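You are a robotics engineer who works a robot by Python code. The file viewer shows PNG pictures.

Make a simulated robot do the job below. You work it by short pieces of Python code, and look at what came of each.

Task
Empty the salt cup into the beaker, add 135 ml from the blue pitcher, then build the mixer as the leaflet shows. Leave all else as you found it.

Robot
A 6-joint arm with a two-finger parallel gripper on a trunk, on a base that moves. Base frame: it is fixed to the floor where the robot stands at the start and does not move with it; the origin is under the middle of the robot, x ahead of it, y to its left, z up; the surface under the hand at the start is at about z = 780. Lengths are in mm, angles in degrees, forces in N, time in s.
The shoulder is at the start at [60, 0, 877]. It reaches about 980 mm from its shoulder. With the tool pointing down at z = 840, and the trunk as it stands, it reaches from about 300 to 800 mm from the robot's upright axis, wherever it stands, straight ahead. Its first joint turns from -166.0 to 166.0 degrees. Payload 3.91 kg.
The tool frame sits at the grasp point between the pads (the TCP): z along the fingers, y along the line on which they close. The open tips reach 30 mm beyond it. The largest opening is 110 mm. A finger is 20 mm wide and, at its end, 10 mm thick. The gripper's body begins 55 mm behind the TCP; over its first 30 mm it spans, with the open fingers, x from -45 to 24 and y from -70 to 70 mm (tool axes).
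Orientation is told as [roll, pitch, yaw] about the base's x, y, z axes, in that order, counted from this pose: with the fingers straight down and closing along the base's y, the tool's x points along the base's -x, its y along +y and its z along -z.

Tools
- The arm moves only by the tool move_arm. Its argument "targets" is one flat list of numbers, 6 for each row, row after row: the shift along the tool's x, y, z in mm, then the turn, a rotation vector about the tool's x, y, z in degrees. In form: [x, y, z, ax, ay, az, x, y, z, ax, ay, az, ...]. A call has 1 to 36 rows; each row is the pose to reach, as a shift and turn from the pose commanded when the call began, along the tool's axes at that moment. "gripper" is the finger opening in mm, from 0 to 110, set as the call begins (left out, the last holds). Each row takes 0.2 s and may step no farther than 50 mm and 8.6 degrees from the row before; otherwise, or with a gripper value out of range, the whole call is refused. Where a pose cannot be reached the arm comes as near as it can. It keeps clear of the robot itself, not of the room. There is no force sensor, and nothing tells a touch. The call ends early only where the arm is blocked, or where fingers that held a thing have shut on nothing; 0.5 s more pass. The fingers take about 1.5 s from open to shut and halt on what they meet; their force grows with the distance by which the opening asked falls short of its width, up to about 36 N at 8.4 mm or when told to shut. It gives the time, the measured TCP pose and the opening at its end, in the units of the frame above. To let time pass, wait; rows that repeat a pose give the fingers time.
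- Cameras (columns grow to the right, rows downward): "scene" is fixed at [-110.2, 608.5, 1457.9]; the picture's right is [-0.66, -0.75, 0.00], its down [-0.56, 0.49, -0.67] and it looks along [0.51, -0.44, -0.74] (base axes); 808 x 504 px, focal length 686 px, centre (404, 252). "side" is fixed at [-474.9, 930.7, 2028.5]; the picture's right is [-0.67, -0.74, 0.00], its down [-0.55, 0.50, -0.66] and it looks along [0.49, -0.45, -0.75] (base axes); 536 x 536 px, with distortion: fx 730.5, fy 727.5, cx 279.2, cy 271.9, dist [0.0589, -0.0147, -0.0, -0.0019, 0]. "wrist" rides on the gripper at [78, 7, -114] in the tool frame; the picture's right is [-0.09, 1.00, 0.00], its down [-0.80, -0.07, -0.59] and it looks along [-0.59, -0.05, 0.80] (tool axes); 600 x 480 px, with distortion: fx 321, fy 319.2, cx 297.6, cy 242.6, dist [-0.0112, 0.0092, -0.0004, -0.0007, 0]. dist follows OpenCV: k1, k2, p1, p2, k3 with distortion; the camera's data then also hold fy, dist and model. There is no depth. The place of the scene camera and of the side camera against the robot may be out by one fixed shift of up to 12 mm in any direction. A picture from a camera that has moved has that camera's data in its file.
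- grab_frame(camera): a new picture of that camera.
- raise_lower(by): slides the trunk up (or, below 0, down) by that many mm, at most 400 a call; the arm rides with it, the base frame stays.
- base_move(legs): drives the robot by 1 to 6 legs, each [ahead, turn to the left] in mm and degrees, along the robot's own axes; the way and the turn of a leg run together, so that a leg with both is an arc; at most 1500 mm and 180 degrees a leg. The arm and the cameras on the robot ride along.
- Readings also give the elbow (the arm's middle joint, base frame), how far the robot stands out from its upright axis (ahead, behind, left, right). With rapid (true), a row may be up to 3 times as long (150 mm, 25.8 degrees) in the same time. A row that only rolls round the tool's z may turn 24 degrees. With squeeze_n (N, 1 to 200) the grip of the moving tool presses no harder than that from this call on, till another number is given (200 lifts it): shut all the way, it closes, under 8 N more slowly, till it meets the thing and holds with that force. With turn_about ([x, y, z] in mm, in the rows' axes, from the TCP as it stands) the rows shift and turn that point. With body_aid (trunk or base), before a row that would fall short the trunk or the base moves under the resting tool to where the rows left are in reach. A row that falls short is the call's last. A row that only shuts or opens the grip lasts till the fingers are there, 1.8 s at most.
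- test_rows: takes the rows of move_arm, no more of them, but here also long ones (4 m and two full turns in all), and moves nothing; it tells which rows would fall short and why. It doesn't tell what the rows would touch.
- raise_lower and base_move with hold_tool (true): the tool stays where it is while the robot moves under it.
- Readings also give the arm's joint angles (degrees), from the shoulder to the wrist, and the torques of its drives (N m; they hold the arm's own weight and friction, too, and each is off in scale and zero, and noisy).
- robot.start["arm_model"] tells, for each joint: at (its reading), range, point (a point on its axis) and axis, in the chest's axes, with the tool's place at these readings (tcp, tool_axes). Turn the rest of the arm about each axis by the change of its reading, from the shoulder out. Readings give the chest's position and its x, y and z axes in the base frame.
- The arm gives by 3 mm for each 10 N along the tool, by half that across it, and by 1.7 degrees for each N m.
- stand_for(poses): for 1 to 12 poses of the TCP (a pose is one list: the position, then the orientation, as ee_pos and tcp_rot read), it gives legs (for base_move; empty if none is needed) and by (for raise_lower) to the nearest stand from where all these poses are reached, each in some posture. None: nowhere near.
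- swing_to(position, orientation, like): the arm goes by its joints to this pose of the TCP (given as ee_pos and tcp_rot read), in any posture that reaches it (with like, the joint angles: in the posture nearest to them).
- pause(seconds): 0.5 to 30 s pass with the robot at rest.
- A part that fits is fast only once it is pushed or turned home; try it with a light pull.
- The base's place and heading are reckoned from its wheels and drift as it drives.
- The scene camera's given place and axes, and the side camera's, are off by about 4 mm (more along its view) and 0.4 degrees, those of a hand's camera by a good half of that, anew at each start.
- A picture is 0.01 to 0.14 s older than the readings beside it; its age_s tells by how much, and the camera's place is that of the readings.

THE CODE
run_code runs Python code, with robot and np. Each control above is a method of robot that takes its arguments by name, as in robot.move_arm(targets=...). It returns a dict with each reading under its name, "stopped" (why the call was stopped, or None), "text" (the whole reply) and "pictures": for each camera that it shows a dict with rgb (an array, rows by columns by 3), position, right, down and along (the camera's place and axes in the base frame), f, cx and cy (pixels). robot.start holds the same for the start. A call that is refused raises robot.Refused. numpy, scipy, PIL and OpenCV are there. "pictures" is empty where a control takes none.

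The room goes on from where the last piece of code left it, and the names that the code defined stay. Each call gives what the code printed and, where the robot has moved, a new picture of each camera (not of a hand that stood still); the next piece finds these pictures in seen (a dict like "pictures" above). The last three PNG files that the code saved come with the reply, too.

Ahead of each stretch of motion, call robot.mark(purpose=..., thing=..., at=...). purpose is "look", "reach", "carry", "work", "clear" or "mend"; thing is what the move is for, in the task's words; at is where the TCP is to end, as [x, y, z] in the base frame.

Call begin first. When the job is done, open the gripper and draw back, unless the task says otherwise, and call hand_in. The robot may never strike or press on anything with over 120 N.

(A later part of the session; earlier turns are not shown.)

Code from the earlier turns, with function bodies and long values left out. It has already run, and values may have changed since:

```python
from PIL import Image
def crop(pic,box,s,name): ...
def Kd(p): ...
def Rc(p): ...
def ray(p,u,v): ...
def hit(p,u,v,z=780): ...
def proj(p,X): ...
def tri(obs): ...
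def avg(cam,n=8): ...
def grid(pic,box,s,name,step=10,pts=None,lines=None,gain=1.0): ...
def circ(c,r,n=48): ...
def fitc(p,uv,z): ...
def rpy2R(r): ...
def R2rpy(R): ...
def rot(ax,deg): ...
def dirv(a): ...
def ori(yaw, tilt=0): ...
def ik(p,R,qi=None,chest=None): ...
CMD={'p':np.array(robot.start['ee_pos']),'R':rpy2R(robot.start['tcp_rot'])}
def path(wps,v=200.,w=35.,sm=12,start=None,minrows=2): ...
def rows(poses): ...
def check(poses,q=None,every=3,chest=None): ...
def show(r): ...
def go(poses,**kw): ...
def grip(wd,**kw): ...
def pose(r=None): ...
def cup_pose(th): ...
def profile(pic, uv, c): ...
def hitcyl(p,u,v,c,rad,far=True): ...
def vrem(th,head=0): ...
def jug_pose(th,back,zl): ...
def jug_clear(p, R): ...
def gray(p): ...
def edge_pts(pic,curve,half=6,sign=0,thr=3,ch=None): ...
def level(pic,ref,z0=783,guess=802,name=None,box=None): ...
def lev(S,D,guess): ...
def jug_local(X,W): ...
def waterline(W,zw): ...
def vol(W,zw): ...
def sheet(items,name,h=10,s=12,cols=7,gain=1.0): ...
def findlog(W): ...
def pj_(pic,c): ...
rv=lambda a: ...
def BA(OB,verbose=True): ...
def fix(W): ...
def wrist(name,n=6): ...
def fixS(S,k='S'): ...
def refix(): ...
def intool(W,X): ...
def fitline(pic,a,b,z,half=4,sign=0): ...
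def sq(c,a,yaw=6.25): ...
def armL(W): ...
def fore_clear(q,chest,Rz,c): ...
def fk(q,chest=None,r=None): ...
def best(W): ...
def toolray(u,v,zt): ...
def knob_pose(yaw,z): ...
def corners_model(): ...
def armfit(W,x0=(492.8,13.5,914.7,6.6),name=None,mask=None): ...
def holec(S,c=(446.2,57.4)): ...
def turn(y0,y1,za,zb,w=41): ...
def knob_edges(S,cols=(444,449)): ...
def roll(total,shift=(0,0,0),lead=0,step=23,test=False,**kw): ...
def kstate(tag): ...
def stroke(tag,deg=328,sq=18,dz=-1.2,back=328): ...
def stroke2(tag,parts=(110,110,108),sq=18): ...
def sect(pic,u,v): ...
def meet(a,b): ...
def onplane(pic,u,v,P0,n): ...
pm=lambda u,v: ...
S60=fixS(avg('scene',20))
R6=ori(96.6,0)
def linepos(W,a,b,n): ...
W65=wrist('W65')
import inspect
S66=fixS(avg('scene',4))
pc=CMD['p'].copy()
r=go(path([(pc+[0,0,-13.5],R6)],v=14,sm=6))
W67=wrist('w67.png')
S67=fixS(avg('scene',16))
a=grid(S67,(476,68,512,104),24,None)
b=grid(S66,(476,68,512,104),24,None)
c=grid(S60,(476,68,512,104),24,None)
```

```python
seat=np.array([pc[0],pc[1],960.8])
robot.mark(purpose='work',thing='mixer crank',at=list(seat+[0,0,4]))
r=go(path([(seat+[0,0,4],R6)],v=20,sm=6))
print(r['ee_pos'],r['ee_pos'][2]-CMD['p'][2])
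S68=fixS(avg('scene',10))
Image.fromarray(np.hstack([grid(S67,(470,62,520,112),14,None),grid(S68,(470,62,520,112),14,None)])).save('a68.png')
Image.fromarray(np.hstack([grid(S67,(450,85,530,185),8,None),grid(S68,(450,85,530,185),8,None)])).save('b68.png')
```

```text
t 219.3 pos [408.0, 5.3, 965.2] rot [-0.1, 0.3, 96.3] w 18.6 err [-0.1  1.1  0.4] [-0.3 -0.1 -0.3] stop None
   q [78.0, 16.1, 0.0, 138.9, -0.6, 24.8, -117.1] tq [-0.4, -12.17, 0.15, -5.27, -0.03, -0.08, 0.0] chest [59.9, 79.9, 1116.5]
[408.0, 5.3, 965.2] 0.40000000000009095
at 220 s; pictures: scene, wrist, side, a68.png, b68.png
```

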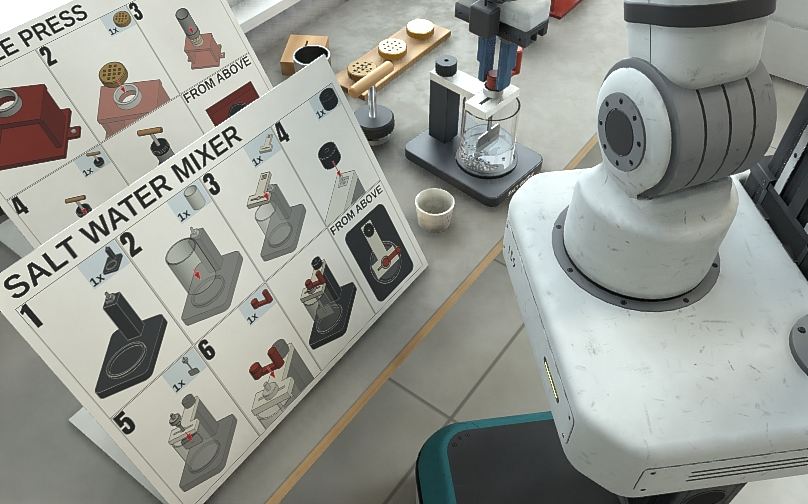

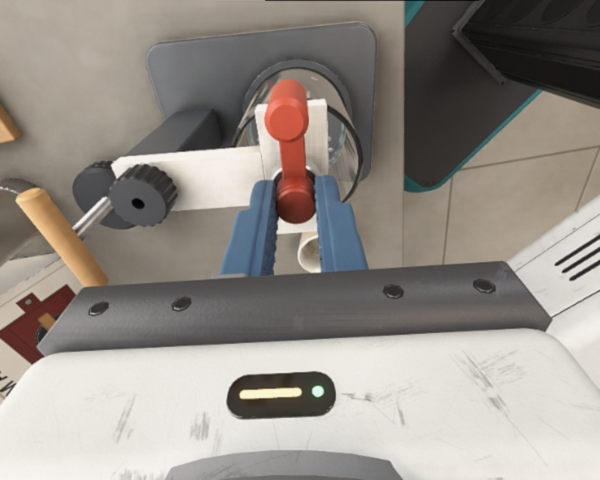

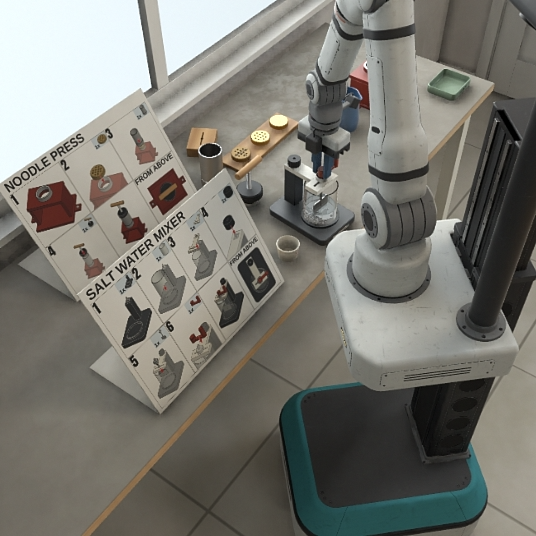

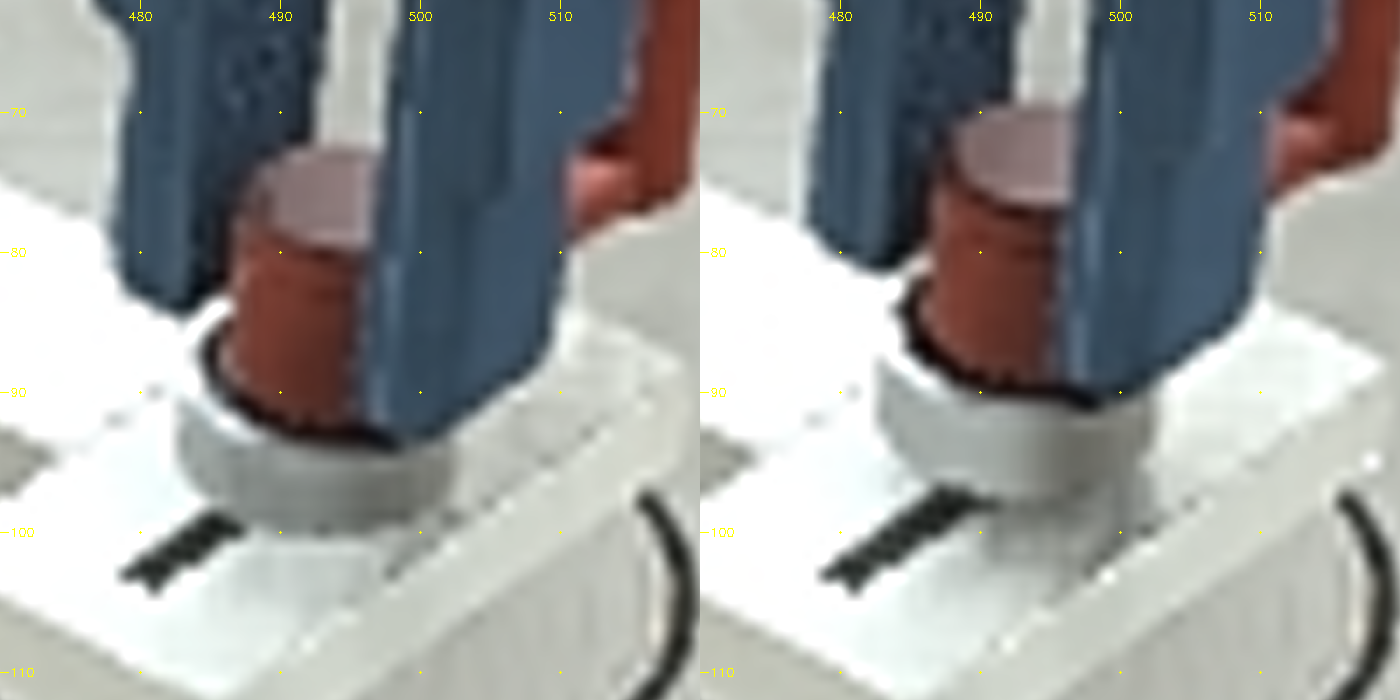

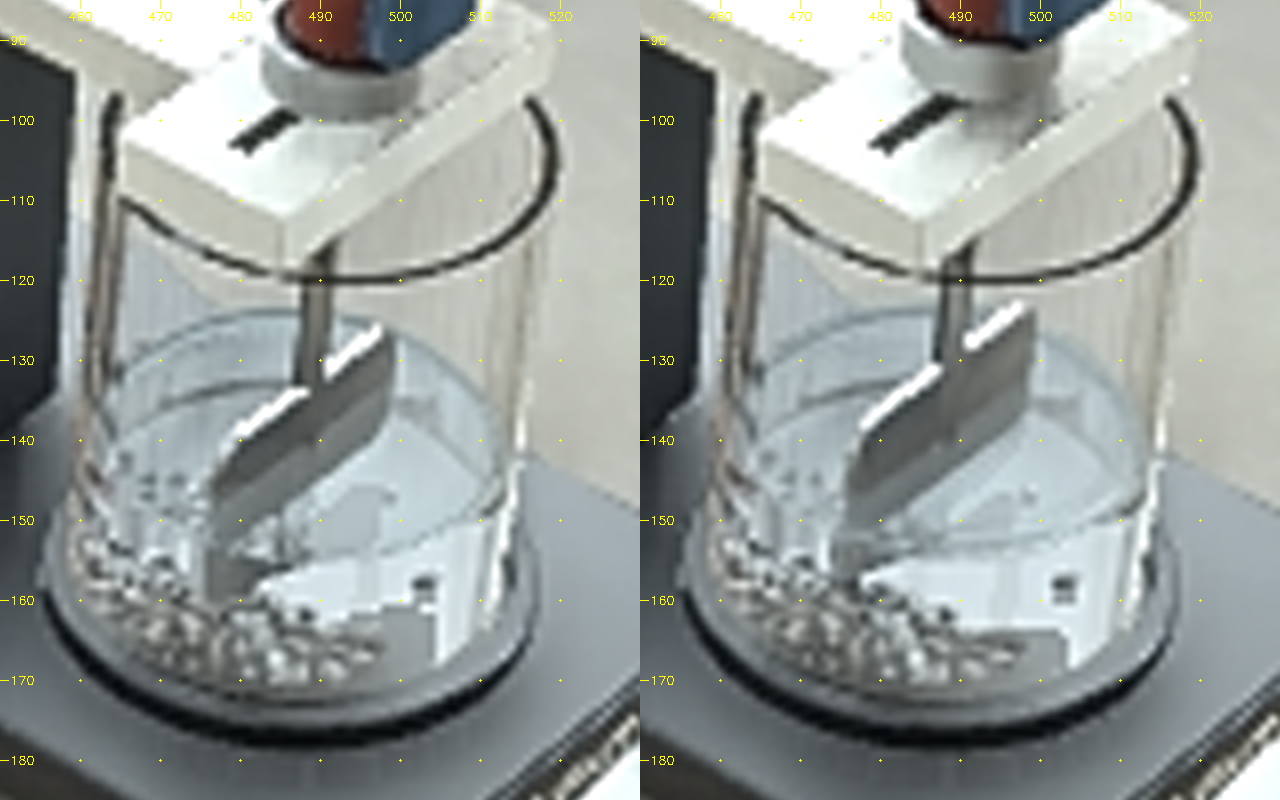

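```python
robot.mark(purpose='carry',thing='mixer crank',at=list(seat+[0,-0.4,-0.8]))
r=go(path([(seat+[0,-0.4,-0.8],R6)],v=15,sm=6))
robot.mark(purpose='clear',thing='mixer crank',at=[seat[0],seat[1]-0.4,1090])
r=grip(45)
r=go(path([(CMD['p']+[0,0,35],R6,0.5),([seat[0],seat[1]-0.4,1090],R6)],v=160,sm=10))
S69=fixS(avg('scene',10))
Image.fromarray(np.hstack([grid(S60,(400,30,550,210),5,None),grid(S69,(400,30,550,210),5,None)])).save('a69.png')
grid(S69,(150,190,430,500),4,'l69.png',step=0)
W69=wrist('w69')
```

```text
t 220.7 pos [408.5, 4.7, 960.8] rot [0.0, 0.1, 96.5] w 18.6 err [0.4 0.9 0.8] [-0.1 -0.  -0.1] stop None
   q [78.1, 16.9, 0.0, 138.8, -0.3, 24.4, -117.5] tq [0.42, -11.87, 0.29, -5.92, -0.12, -0.62, -0.03] chest [59.8, 80.0, 1116.5]
t 221.5 pos [409.5, 4.0, 959.6] rot [0.0, 0.1, 96.5] w 45.0 err [ 1.4  0.2 -0.4] [-0.1 -0.  -0.1] stop None
   q [78.2, 17.0, 0.0, 138.6, -0.3, 24.4, -117.6] tq [-0.52, -12.22, 0.3, -4.33, -0.13, -0.14, 0.03] chest [59.9, 79.8, 1116.5]
t 223.6 pos [407.6, 4.0, 1092.4] rot [-0.1, 0.1, 96.5] w 45.0 err [-0.5  0.2  2.4] [-0.1 -0.1 -0.1] stop None
   q [78.4, 0.0, 0.0, 131.8, -0.2, 48.2, -117.9] tq [0.08, -7.95, 0.58, -7.26, -0.06, -0.01, -0.02] chest [59.7, 79.9, 1116.5]
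w69 best-cmd [-0.88, 0.14, 1.89] [-0.11, -0.03, -0.16]
at 224 s; pictures: scene, wrist, side, a69.png, l69.png
```

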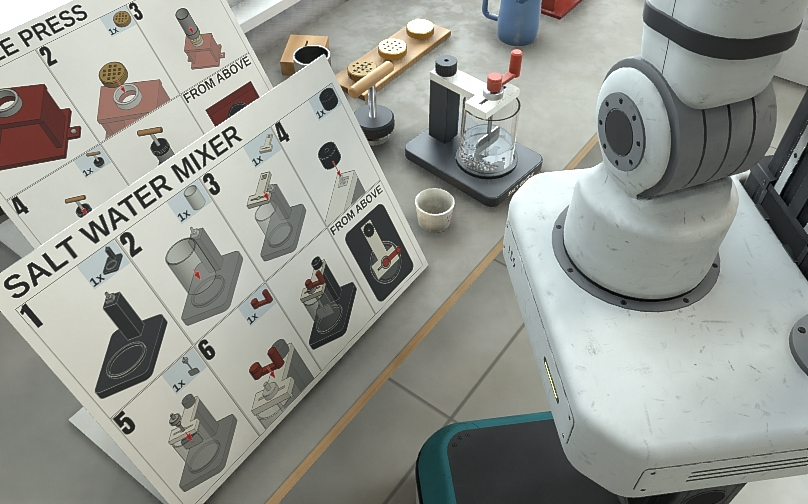

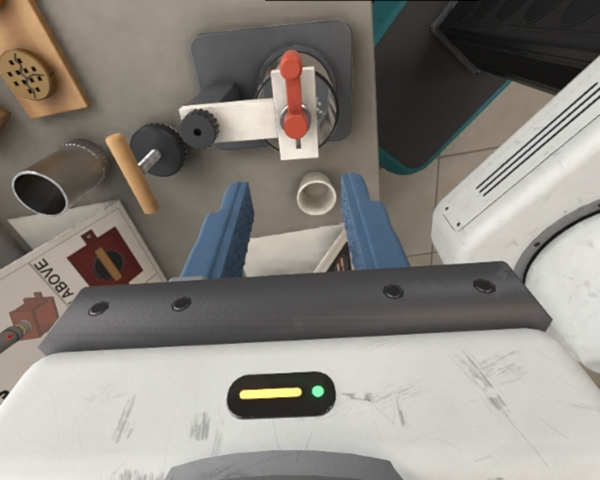

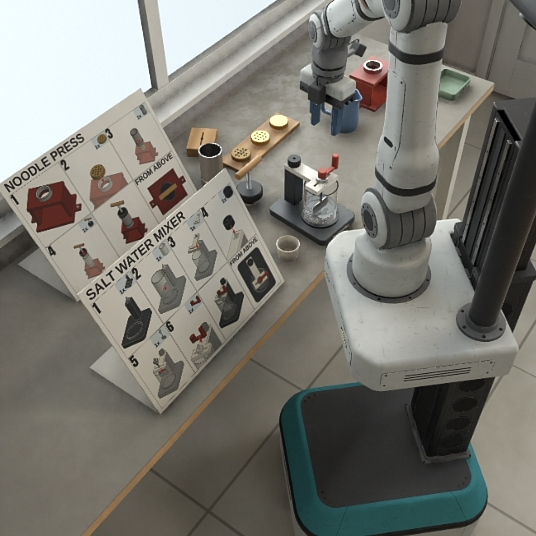

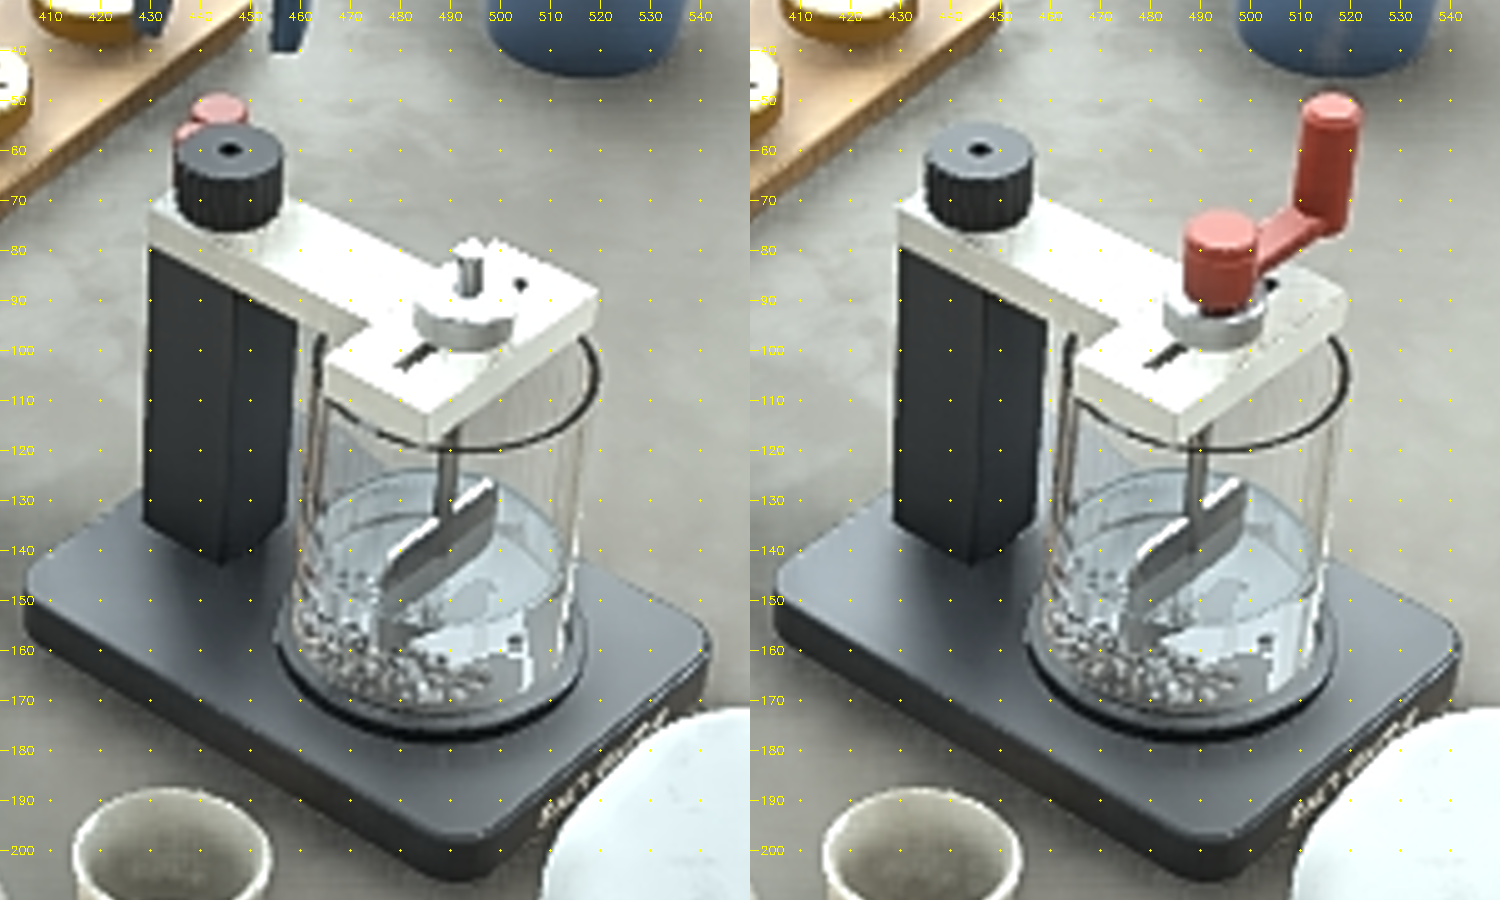

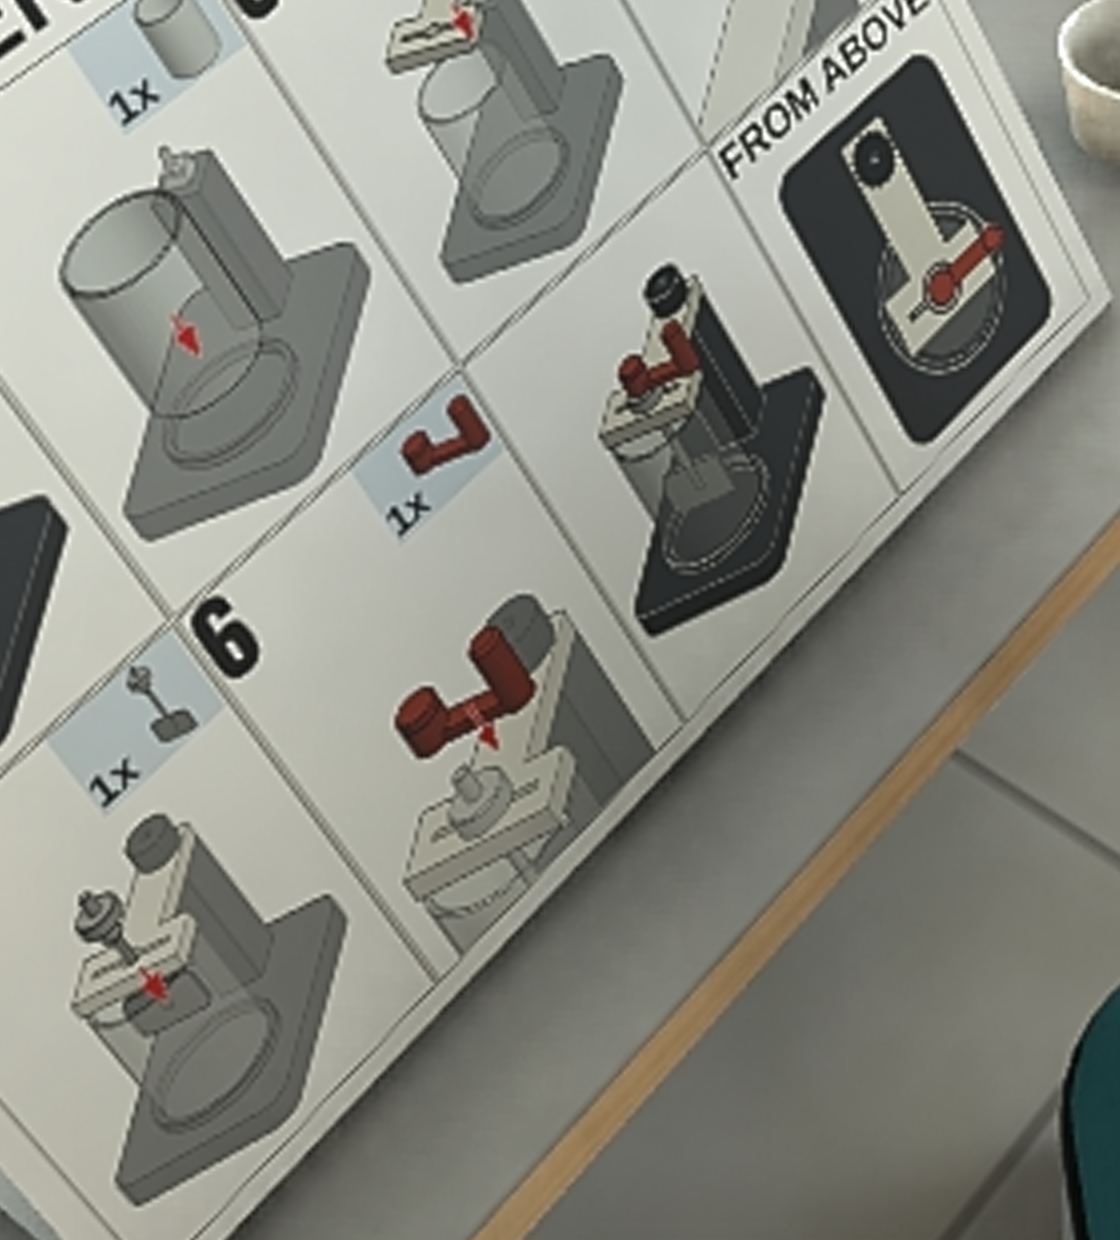

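```python
s0=robot.start['pictures']['scene']['rgb'];d0=robot.start['pictures']['side']['rgb']
D69=avg('side',8)
Image.fromarray(np.vstack([grid(s0,(200,0,640,270),2.5,None,step=0),grid(S69,(200,0,640,270),2.5,None,step=0)])).save('f1.png')
Image.fromarray(np.hstack([grid(d0,(160,30,500,300),2.5,None,step=0),grid(D69,(160,30,500,300),2.5,None,step=0)])).save('f2.png')
grid(W69,(165,10,385,225),5,'f3.png',step=0)
```

```text
at 224 s; pictures: f1.png, f2.png, f3.png
```

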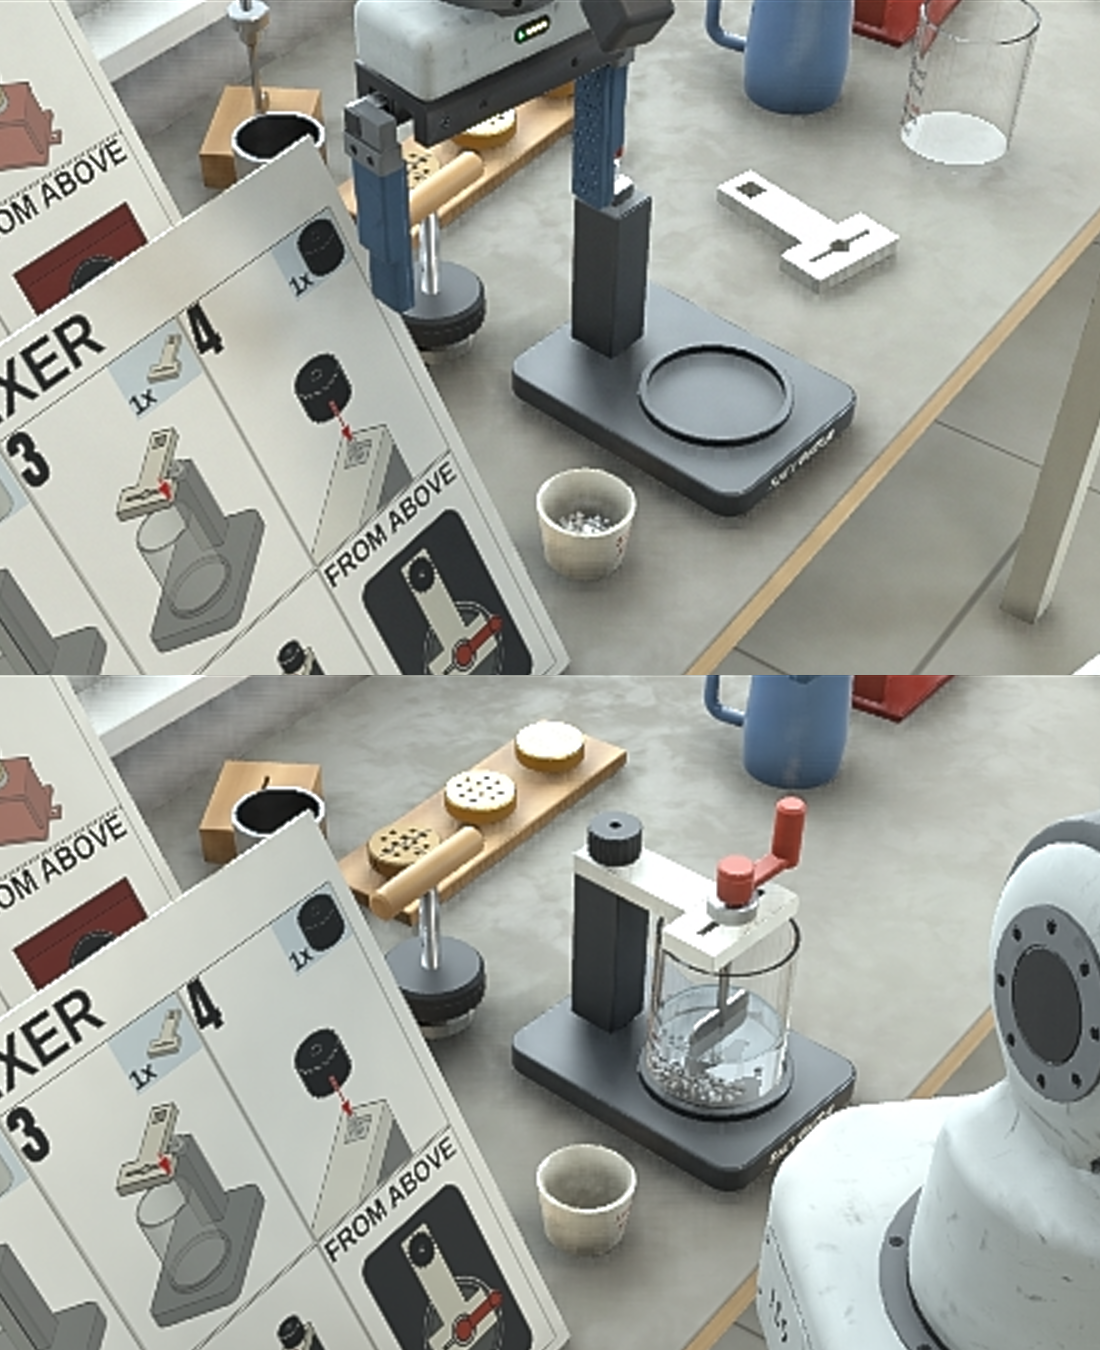

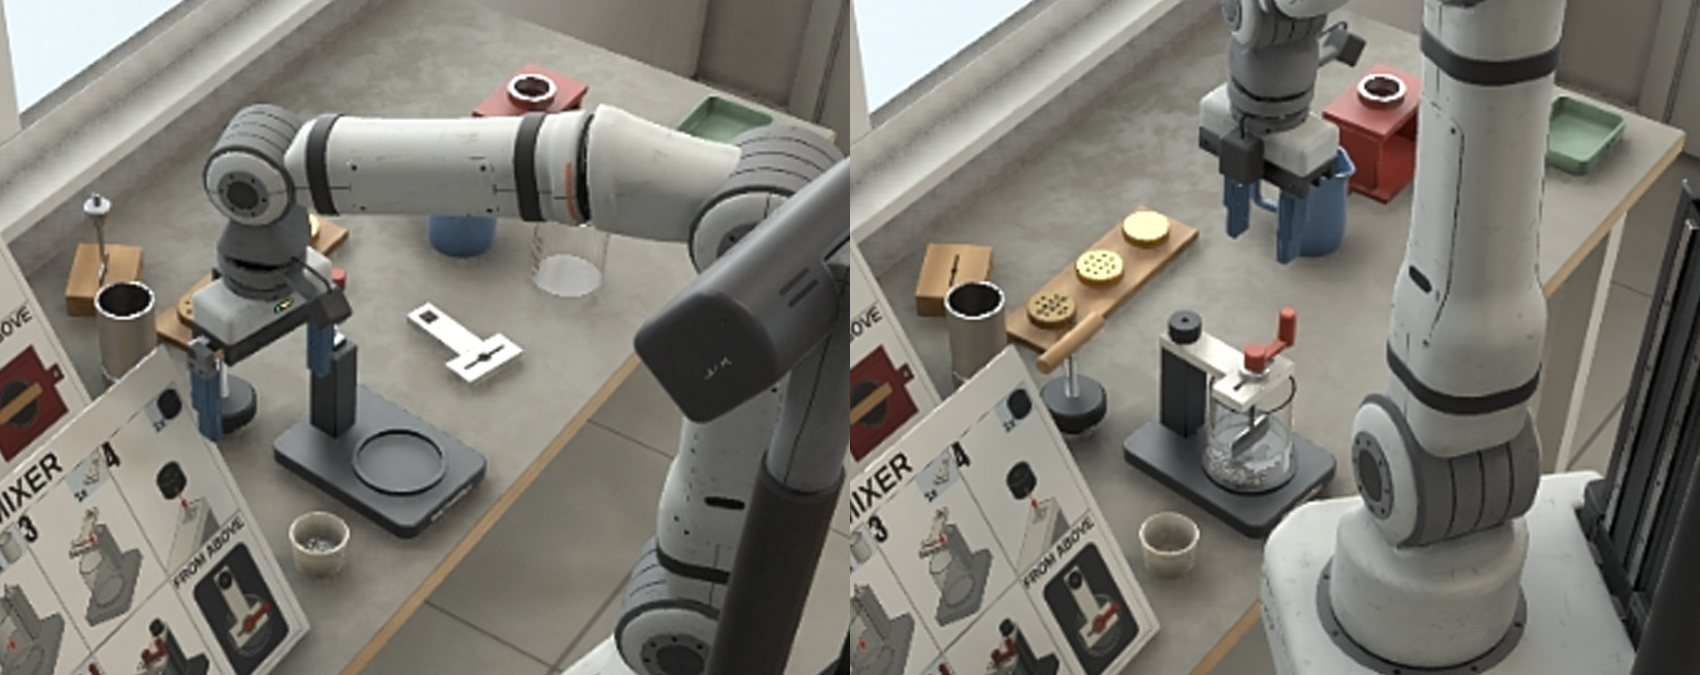

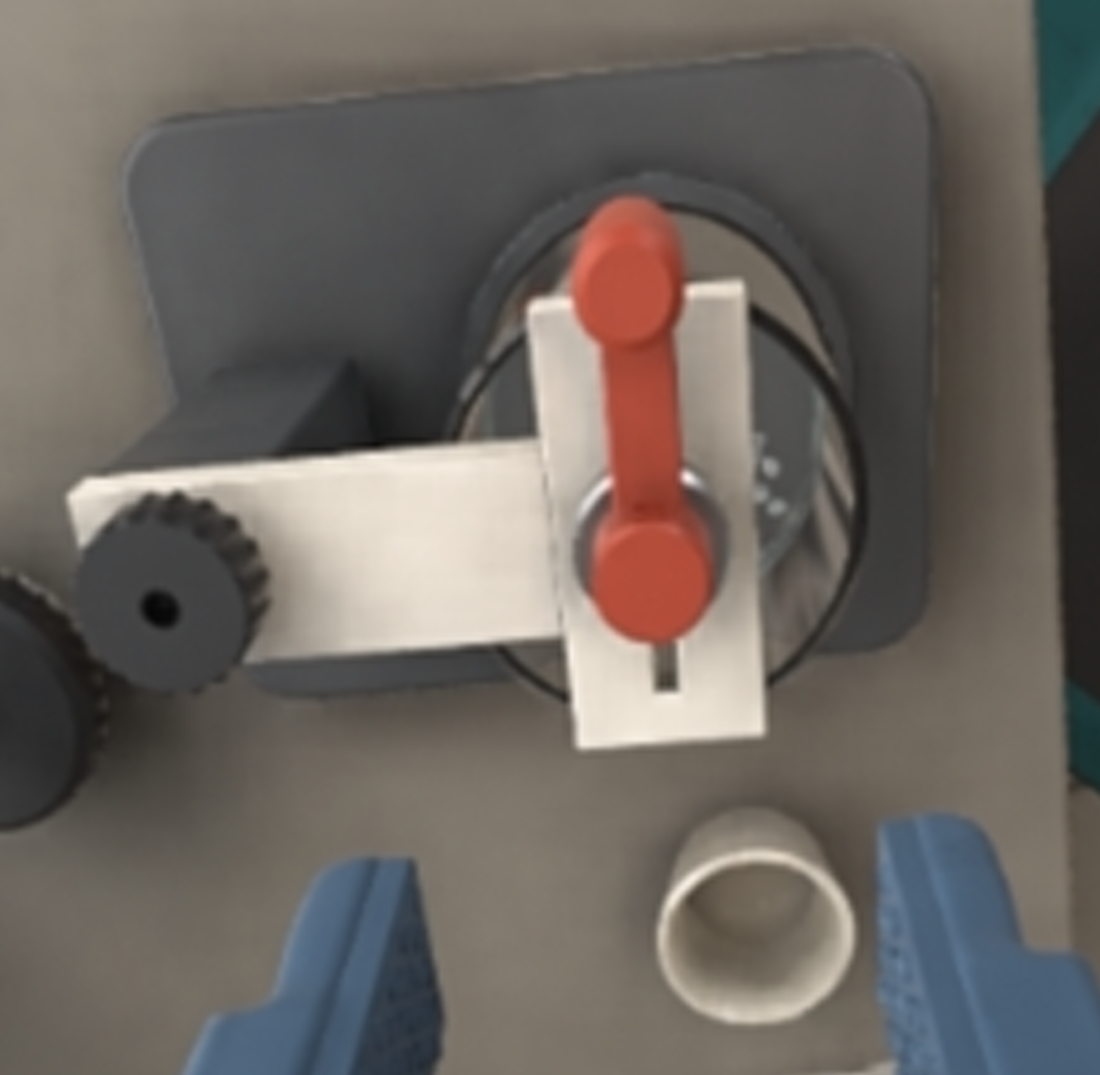

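Request:
hand_in()

```text
Handed in.
```

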